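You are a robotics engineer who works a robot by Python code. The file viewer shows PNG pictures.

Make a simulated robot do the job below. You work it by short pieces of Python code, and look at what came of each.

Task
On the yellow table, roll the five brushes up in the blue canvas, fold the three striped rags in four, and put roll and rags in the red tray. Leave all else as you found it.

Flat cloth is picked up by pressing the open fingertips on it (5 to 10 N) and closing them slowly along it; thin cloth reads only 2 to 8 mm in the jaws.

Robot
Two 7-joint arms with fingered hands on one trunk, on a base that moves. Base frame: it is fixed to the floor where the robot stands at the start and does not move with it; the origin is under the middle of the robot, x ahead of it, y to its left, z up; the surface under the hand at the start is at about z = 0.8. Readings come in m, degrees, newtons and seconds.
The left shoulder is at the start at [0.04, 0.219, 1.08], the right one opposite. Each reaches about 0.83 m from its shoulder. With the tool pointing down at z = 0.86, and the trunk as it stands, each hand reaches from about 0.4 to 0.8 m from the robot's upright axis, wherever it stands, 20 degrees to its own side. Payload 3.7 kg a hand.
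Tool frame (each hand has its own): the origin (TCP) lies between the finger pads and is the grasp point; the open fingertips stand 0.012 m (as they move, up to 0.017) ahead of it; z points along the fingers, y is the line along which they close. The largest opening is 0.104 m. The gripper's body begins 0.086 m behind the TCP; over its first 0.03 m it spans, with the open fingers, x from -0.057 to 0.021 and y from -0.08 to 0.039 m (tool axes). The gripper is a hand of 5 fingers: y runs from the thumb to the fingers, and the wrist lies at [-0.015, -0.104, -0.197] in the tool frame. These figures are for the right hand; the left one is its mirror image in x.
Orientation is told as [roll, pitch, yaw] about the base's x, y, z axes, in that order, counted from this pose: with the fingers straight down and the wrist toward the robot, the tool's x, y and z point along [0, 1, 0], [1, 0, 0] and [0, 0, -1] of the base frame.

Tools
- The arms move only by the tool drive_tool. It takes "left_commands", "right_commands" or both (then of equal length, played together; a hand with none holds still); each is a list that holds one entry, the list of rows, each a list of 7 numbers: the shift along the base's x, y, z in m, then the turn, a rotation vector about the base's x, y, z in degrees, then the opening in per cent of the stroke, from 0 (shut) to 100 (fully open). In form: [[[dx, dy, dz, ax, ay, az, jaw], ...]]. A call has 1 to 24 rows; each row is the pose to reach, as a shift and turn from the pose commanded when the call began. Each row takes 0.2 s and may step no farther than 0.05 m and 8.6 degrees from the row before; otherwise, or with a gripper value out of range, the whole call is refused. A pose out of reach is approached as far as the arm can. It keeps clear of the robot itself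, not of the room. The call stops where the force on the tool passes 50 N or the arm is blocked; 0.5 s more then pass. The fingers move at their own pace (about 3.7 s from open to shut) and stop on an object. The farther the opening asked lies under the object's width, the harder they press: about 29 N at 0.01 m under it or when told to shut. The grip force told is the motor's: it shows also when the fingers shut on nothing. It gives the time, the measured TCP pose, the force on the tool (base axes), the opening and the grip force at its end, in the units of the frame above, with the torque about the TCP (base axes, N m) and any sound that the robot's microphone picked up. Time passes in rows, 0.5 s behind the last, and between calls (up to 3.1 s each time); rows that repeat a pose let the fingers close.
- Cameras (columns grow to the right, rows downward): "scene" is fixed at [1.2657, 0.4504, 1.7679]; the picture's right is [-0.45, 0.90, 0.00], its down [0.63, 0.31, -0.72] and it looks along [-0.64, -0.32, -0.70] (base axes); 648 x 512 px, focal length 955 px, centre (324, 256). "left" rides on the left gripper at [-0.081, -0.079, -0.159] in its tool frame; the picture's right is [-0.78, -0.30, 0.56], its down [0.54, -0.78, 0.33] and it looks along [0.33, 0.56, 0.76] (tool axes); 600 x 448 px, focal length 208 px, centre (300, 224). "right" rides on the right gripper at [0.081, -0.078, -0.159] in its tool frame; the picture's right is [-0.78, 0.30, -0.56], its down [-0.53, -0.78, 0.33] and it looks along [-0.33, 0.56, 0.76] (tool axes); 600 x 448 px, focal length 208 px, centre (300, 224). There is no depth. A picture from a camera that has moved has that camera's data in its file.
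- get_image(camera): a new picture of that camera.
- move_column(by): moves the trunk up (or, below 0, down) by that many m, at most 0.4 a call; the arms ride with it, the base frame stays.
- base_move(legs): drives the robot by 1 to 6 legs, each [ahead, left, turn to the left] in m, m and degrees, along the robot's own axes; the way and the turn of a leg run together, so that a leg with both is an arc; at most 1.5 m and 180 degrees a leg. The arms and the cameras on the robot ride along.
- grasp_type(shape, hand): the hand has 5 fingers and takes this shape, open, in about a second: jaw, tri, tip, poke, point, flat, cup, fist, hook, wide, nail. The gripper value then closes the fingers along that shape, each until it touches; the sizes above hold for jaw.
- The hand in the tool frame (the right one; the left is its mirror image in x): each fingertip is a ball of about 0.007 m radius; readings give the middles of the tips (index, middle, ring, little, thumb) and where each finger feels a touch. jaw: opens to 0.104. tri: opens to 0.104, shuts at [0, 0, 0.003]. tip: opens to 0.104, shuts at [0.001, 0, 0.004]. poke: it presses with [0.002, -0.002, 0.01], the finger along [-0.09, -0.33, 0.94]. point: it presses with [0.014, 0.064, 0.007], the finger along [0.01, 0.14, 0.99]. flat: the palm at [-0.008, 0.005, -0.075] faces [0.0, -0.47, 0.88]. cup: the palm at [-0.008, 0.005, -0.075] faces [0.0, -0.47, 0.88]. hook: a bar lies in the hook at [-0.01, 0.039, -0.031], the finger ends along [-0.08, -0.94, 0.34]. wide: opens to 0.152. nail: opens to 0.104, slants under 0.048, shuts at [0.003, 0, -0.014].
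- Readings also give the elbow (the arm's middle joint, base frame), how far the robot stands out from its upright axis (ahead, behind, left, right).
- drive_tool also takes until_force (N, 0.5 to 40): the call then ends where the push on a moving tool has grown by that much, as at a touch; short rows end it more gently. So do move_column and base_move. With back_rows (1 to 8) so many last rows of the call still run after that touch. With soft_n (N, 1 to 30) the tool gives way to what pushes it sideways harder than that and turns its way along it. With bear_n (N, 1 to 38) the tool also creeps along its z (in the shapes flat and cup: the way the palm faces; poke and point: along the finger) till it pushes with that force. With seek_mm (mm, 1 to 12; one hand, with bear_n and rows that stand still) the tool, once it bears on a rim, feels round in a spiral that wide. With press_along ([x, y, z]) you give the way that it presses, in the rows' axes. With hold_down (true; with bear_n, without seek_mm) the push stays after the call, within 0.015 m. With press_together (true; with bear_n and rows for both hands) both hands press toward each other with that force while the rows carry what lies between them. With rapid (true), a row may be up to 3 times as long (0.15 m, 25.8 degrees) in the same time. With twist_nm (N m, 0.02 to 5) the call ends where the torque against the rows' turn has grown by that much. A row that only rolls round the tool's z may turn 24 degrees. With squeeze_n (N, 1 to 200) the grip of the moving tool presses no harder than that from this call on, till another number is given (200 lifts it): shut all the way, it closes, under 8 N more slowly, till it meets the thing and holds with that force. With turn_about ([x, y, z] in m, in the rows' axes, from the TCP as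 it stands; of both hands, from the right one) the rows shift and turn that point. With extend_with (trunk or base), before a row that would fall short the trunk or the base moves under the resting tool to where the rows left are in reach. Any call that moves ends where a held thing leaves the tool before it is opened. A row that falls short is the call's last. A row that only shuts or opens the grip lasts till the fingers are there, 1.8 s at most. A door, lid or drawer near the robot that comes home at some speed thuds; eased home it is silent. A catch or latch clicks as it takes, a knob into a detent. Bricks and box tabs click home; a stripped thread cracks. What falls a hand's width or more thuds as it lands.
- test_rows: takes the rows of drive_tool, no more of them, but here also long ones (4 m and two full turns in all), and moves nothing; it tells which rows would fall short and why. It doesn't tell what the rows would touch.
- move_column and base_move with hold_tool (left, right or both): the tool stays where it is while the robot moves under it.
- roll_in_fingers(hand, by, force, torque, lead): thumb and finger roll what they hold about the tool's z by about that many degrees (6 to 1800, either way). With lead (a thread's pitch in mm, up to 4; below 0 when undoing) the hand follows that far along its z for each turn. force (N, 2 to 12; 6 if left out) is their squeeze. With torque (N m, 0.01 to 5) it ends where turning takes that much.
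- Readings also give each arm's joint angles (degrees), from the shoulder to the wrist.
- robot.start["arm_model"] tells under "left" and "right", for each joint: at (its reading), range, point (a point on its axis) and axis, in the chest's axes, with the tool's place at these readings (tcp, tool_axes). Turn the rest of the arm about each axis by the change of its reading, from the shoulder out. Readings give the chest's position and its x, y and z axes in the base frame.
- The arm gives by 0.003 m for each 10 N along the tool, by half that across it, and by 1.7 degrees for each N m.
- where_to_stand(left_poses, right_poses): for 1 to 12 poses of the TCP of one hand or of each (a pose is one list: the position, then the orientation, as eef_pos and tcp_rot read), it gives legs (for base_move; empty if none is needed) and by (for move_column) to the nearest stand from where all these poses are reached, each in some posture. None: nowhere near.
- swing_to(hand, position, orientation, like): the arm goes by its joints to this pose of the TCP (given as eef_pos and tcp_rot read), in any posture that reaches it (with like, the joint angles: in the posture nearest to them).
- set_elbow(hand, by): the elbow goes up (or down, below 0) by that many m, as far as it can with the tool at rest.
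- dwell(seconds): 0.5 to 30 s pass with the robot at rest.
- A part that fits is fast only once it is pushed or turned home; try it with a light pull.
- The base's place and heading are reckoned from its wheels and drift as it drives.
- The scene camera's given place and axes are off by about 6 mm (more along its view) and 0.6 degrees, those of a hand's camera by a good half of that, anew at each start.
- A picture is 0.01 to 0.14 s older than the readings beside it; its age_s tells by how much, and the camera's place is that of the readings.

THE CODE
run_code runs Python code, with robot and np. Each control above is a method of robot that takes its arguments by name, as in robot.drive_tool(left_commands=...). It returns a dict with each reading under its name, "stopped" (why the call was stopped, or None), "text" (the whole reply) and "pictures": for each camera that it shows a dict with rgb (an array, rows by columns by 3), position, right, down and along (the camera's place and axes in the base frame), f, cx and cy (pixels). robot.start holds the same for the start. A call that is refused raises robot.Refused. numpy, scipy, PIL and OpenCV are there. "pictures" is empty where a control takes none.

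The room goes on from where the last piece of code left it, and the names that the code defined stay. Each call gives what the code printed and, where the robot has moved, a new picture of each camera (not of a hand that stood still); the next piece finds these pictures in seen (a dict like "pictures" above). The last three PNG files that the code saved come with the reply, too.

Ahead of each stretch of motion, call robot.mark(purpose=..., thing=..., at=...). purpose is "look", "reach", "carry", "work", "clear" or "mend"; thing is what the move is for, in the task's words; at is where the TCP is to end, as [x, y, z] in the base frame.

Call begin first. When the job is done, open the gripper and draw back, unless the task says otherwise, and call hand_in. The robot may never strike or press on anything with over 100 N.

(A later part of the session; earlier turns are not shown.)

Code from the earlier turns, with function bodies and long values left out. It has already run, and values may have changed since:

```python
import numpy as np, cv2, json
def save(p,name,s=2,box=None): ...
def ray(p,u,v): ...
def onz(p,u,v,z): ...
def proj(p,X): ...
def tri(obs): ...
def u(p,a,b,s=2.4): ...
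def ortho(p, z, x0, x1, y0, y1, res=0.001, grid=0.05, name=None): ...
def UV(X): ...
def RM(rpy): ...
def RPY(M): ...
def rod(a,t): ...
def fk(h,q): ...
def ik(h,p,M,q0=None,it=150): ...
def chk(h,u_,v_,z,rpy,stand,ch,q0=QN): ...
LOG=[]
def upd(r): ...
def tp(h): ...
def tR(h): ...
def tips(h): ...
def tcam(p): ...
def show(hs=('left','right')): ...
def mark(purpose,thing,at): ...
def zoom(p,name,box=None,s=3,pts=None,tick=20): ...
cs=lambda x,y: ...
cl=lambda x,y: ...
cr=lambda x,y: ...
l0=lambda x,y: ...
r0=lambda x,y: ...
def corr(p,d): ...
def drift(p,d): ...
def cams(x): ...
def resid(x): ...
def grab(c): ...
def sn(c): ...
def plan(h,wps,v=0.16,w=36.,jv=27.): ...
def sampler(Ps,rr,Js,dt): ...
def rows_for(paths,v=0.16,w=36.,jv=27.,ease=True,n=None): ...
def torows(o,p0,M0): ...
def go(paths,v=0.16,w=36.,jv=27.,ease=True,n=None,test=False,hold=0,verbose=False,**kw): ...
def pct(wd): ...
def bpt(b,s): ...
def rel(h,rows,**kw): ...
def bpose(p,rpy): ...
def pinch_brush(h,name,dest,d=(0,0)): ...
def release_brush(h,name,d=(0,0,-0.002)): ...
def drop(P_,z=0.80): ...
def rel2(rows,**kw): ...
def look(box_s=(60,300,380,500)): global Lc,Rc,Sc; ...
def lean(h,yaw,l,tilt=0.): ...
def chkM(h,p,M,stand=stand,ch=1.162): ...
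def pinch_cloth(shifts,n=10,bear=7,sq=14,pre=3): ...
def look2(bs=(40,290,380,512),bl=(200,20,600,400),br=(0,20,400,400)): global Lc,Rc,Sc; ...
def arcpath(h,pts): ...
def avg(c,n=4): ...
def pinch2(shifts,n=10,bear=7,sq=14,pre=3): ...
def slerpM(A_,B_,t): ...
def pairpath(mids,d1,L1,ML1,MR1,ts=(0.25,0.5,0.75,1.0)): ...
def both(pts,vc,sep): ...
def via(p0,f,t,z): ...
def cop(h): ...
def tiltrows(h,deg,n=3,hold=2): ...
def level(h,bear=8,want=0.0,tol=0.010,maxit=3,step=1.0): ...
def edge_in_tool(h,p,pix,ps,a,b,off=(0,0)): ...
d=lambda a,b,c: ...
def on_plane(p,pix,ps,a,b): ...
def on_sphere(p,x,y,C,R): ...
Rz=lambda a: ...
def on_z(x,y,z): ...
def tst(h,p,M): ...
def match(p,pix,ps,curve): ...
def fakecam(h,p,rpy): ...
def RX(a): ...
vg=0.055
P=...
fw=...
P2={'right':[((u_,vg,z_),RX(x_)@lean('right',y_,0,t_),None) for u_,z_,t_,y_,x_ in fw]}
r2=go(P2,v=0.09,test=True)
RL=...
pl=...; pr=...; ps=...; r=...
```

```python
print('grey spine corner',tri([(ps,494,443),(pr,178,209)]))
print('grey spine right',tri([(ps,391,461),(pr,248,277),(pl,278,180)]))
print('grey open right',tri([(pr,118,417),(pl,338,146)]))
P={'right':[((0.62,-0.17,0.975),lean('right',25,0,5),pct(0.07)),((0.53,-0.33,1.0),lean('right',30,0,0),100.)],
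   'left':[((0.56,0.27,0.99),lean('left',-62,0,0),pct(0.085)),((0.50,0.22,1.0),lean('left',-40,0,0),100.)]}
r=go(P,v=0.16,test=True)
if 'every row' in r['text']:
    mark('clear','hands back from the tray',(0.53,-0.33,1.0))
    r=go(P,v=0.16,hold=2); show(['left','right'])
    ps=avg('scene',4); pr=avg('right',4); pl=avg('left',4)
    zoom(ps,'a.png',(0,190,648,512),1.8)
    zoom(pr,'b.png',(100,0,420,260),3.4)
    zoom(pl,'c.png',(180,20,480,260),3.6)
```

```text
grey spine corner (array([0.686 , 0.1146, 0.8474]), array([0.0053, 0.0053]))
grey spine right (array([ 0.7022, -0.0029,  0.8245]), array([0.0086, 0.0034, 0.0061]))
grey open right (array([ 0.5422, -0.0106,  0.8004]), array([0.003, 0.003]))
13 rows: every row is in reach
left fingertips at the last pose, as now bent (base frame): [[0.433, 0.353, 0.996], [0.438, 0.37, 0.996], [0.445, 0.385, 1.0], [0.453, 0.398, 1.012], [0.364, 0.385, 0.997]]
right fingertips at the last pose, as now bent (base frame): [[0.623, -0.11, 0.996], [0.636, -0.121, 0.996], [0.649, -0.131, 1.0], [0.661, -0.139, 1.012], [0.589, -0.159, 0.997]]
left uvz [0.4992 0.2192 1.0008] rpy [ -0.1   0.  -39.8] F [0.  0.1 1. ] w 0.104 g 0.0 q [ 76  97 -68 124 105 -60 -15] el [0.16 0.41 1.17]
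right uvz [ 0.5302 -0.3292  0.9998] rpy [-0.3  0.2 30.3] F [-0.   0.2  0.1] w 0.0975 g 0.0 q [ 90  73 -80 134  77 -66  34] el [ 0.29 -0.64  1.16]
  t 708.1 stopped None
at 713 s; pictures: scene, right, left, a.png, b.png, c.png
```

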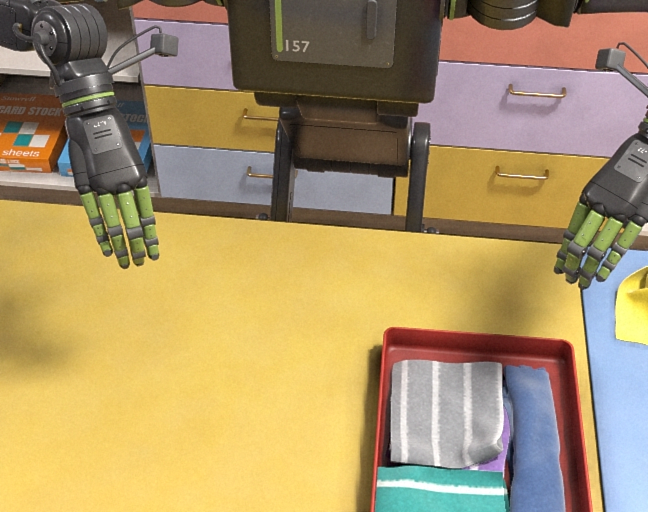

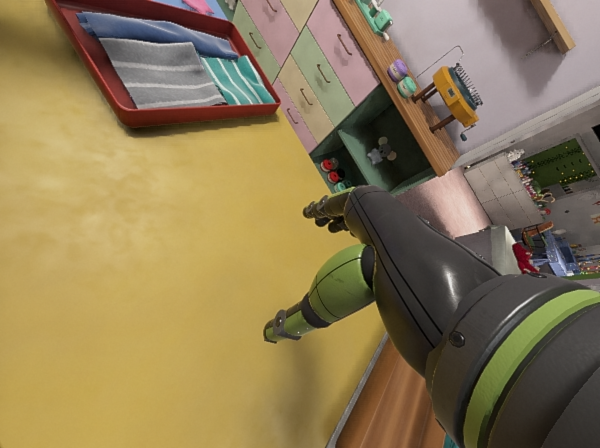

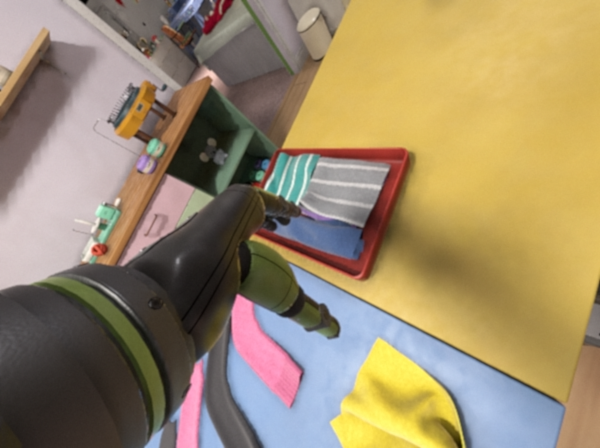

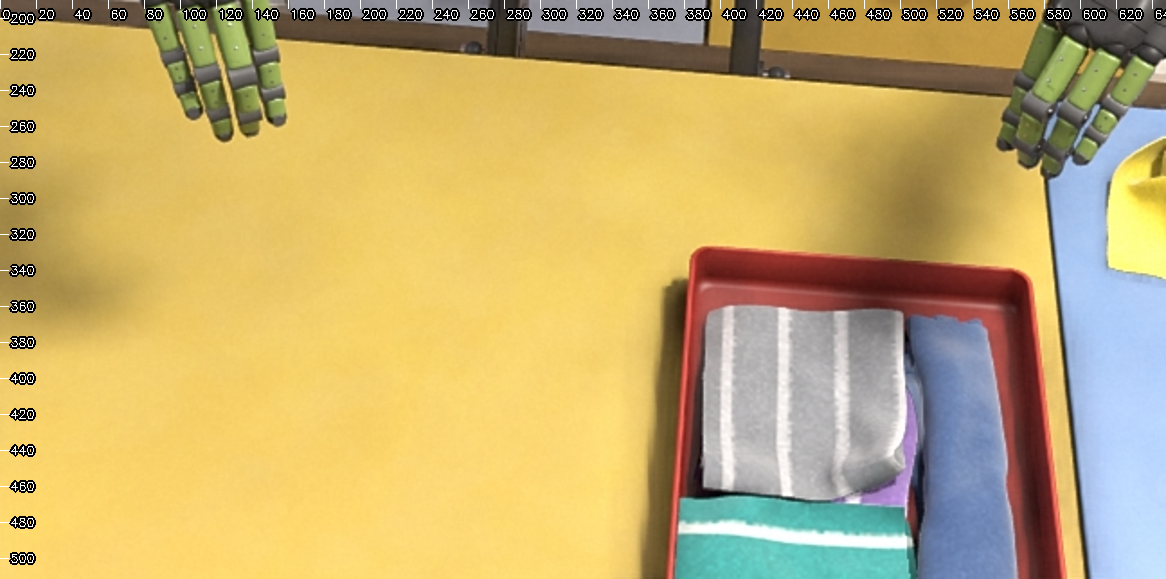

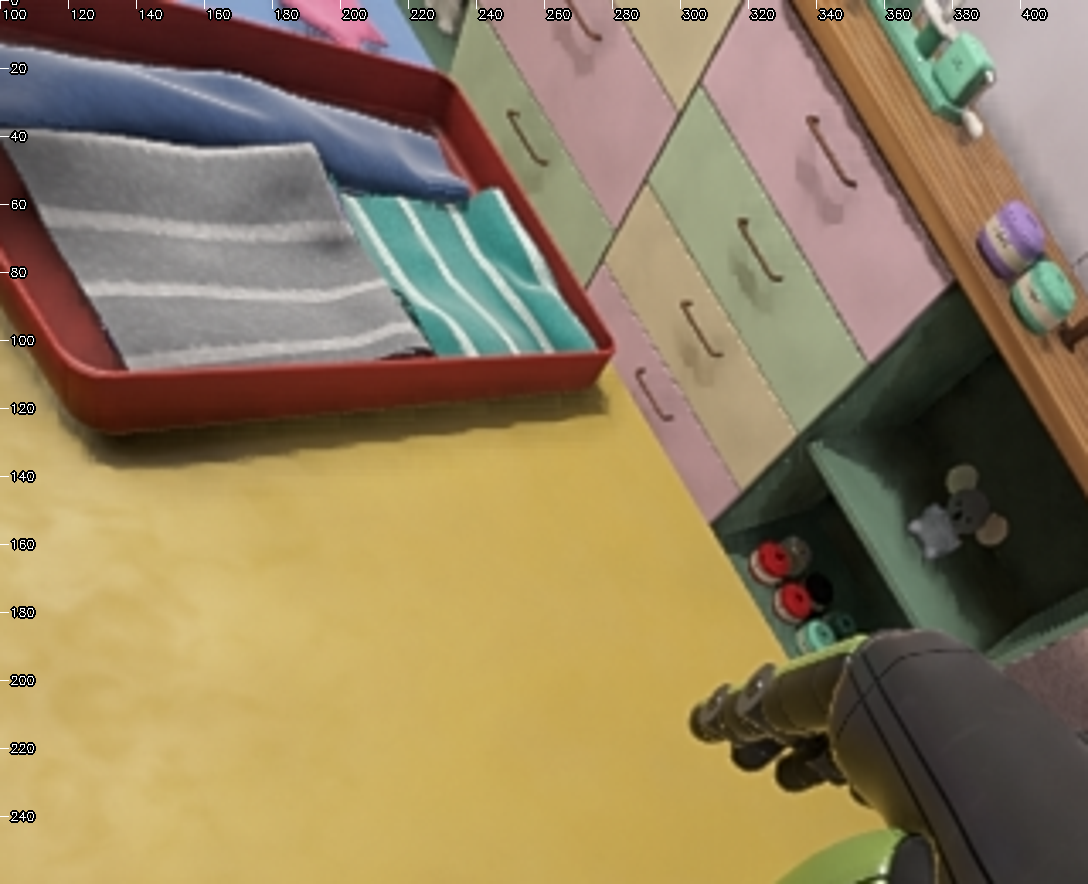

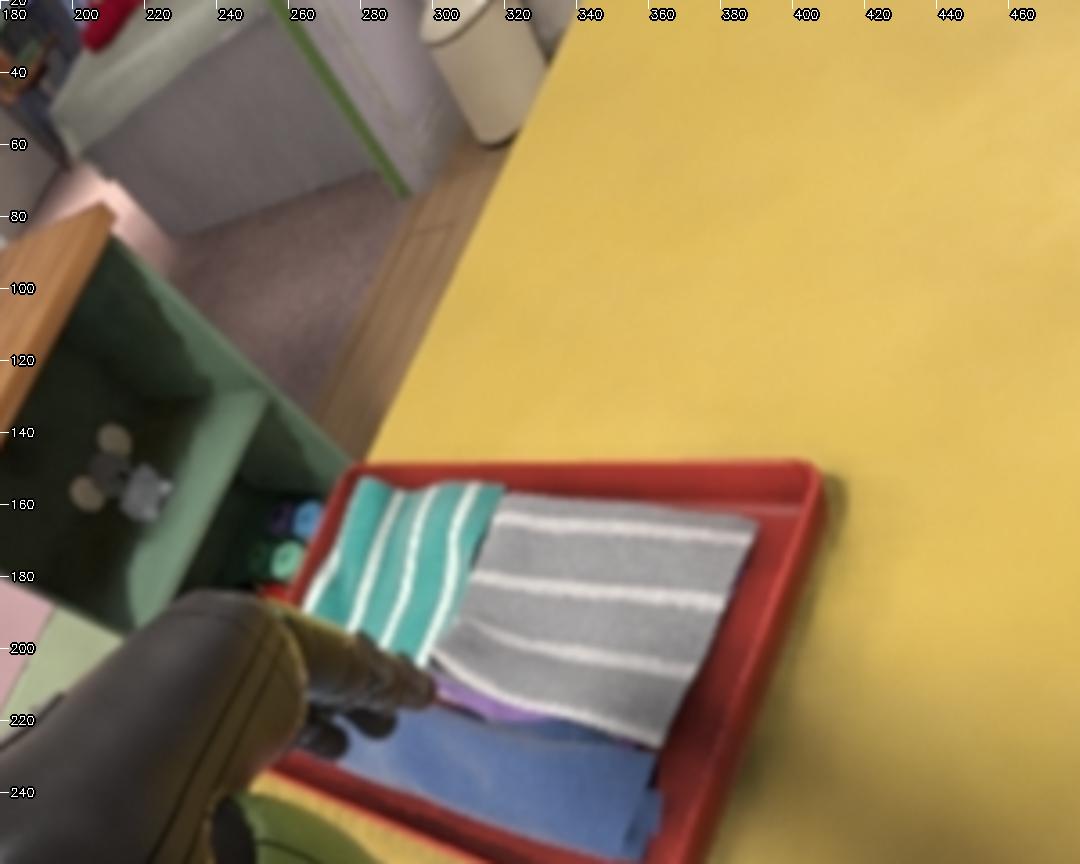

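```python
print('grey corner',tri([(ps,494,443),(pr,192,43),(pl,300,202)]))
print('grey spine mid',tri([(ps,465,460),(pr,202,68)]))
print('grey open left',tri([(ps,500,363),(pl,363,227)]))
for q in [(385,329),(573,340)]: print(q,np.round(onz(ps,*q,0.833),4))
zoom(ps,'a.png',(430,400,540,490),9,tick=10)
zoom(pr,'b.png',(150,20,240,100),10,tick=10)
zoom(pl,'c.png',(275,165,365,240),10,tick=10)
print([l for t in LOG[-40:] for l in t.split('\n') if 'sound' in l.lower() or 'thud' in l.lower() or 'heard' in l.lower()])
```

```text
grey corner (array([0.6858, 0.1169, 0.8412]), array([0.0061, 0.0069, 0.0023]))
grey spine mid (array([0.6941, 0.0853, 0.8156]), array([0.006, 0.006]))
grey open left (array([0.5418, 0.1297, 0.8217]), array([0.0006, 0.0006]))
(385, 329) [ 0.5131 -0.0192  0.833 ]
(573, 340) [0.5013 0.2219 0.833 ]
[]
at 713 s; pictures: a.png, b.png, c.png
```

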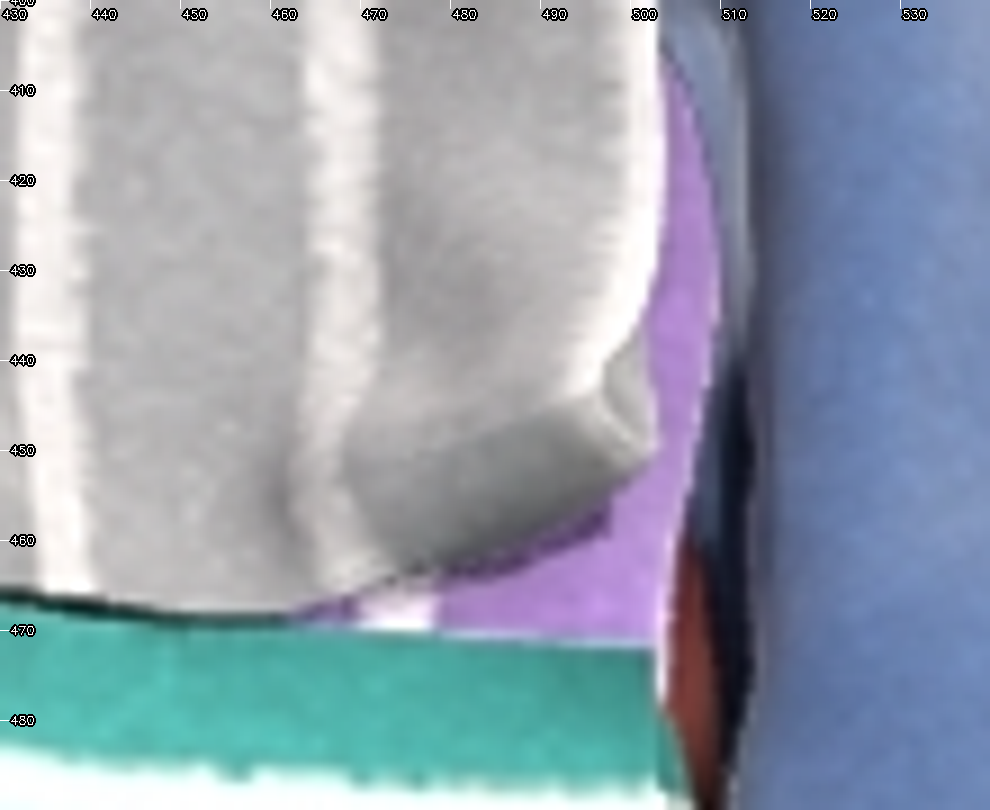

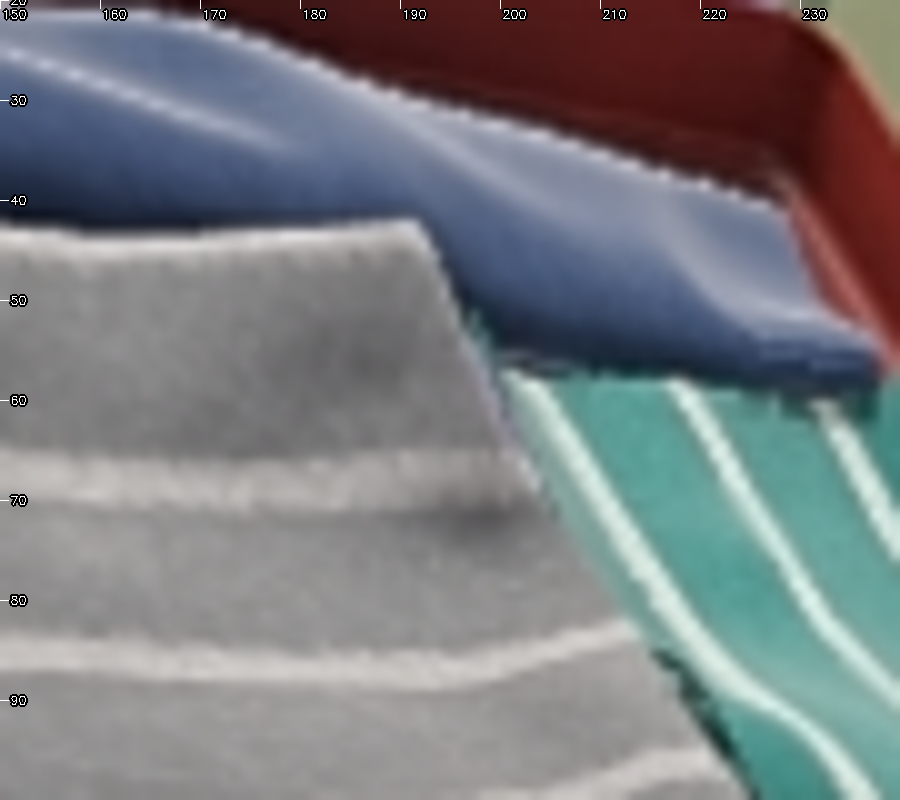

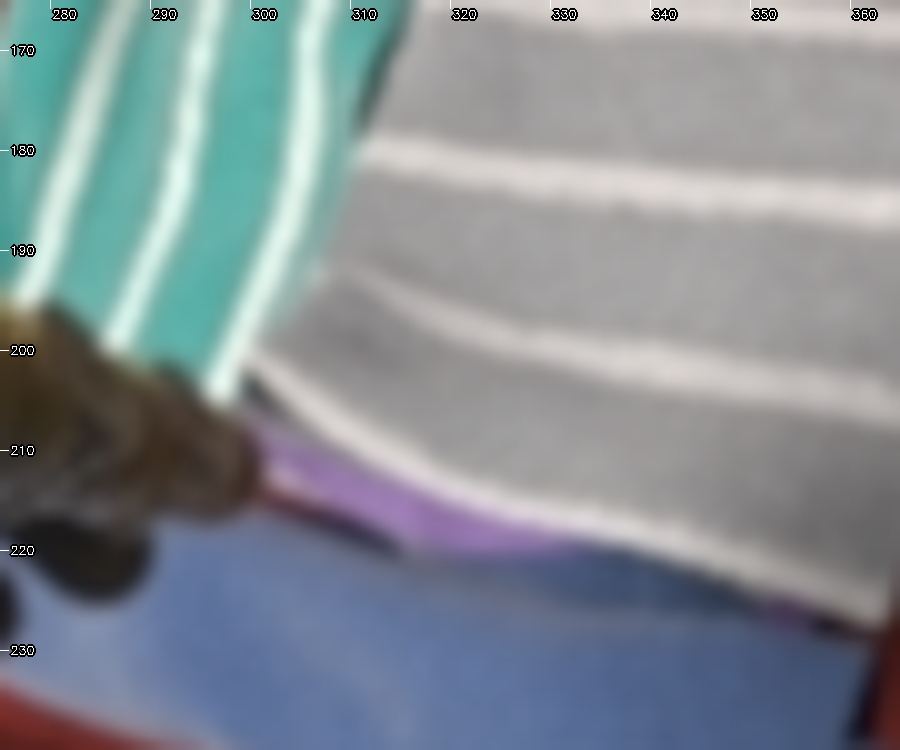

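Request:
hand_in()

```text
Handed in.
```

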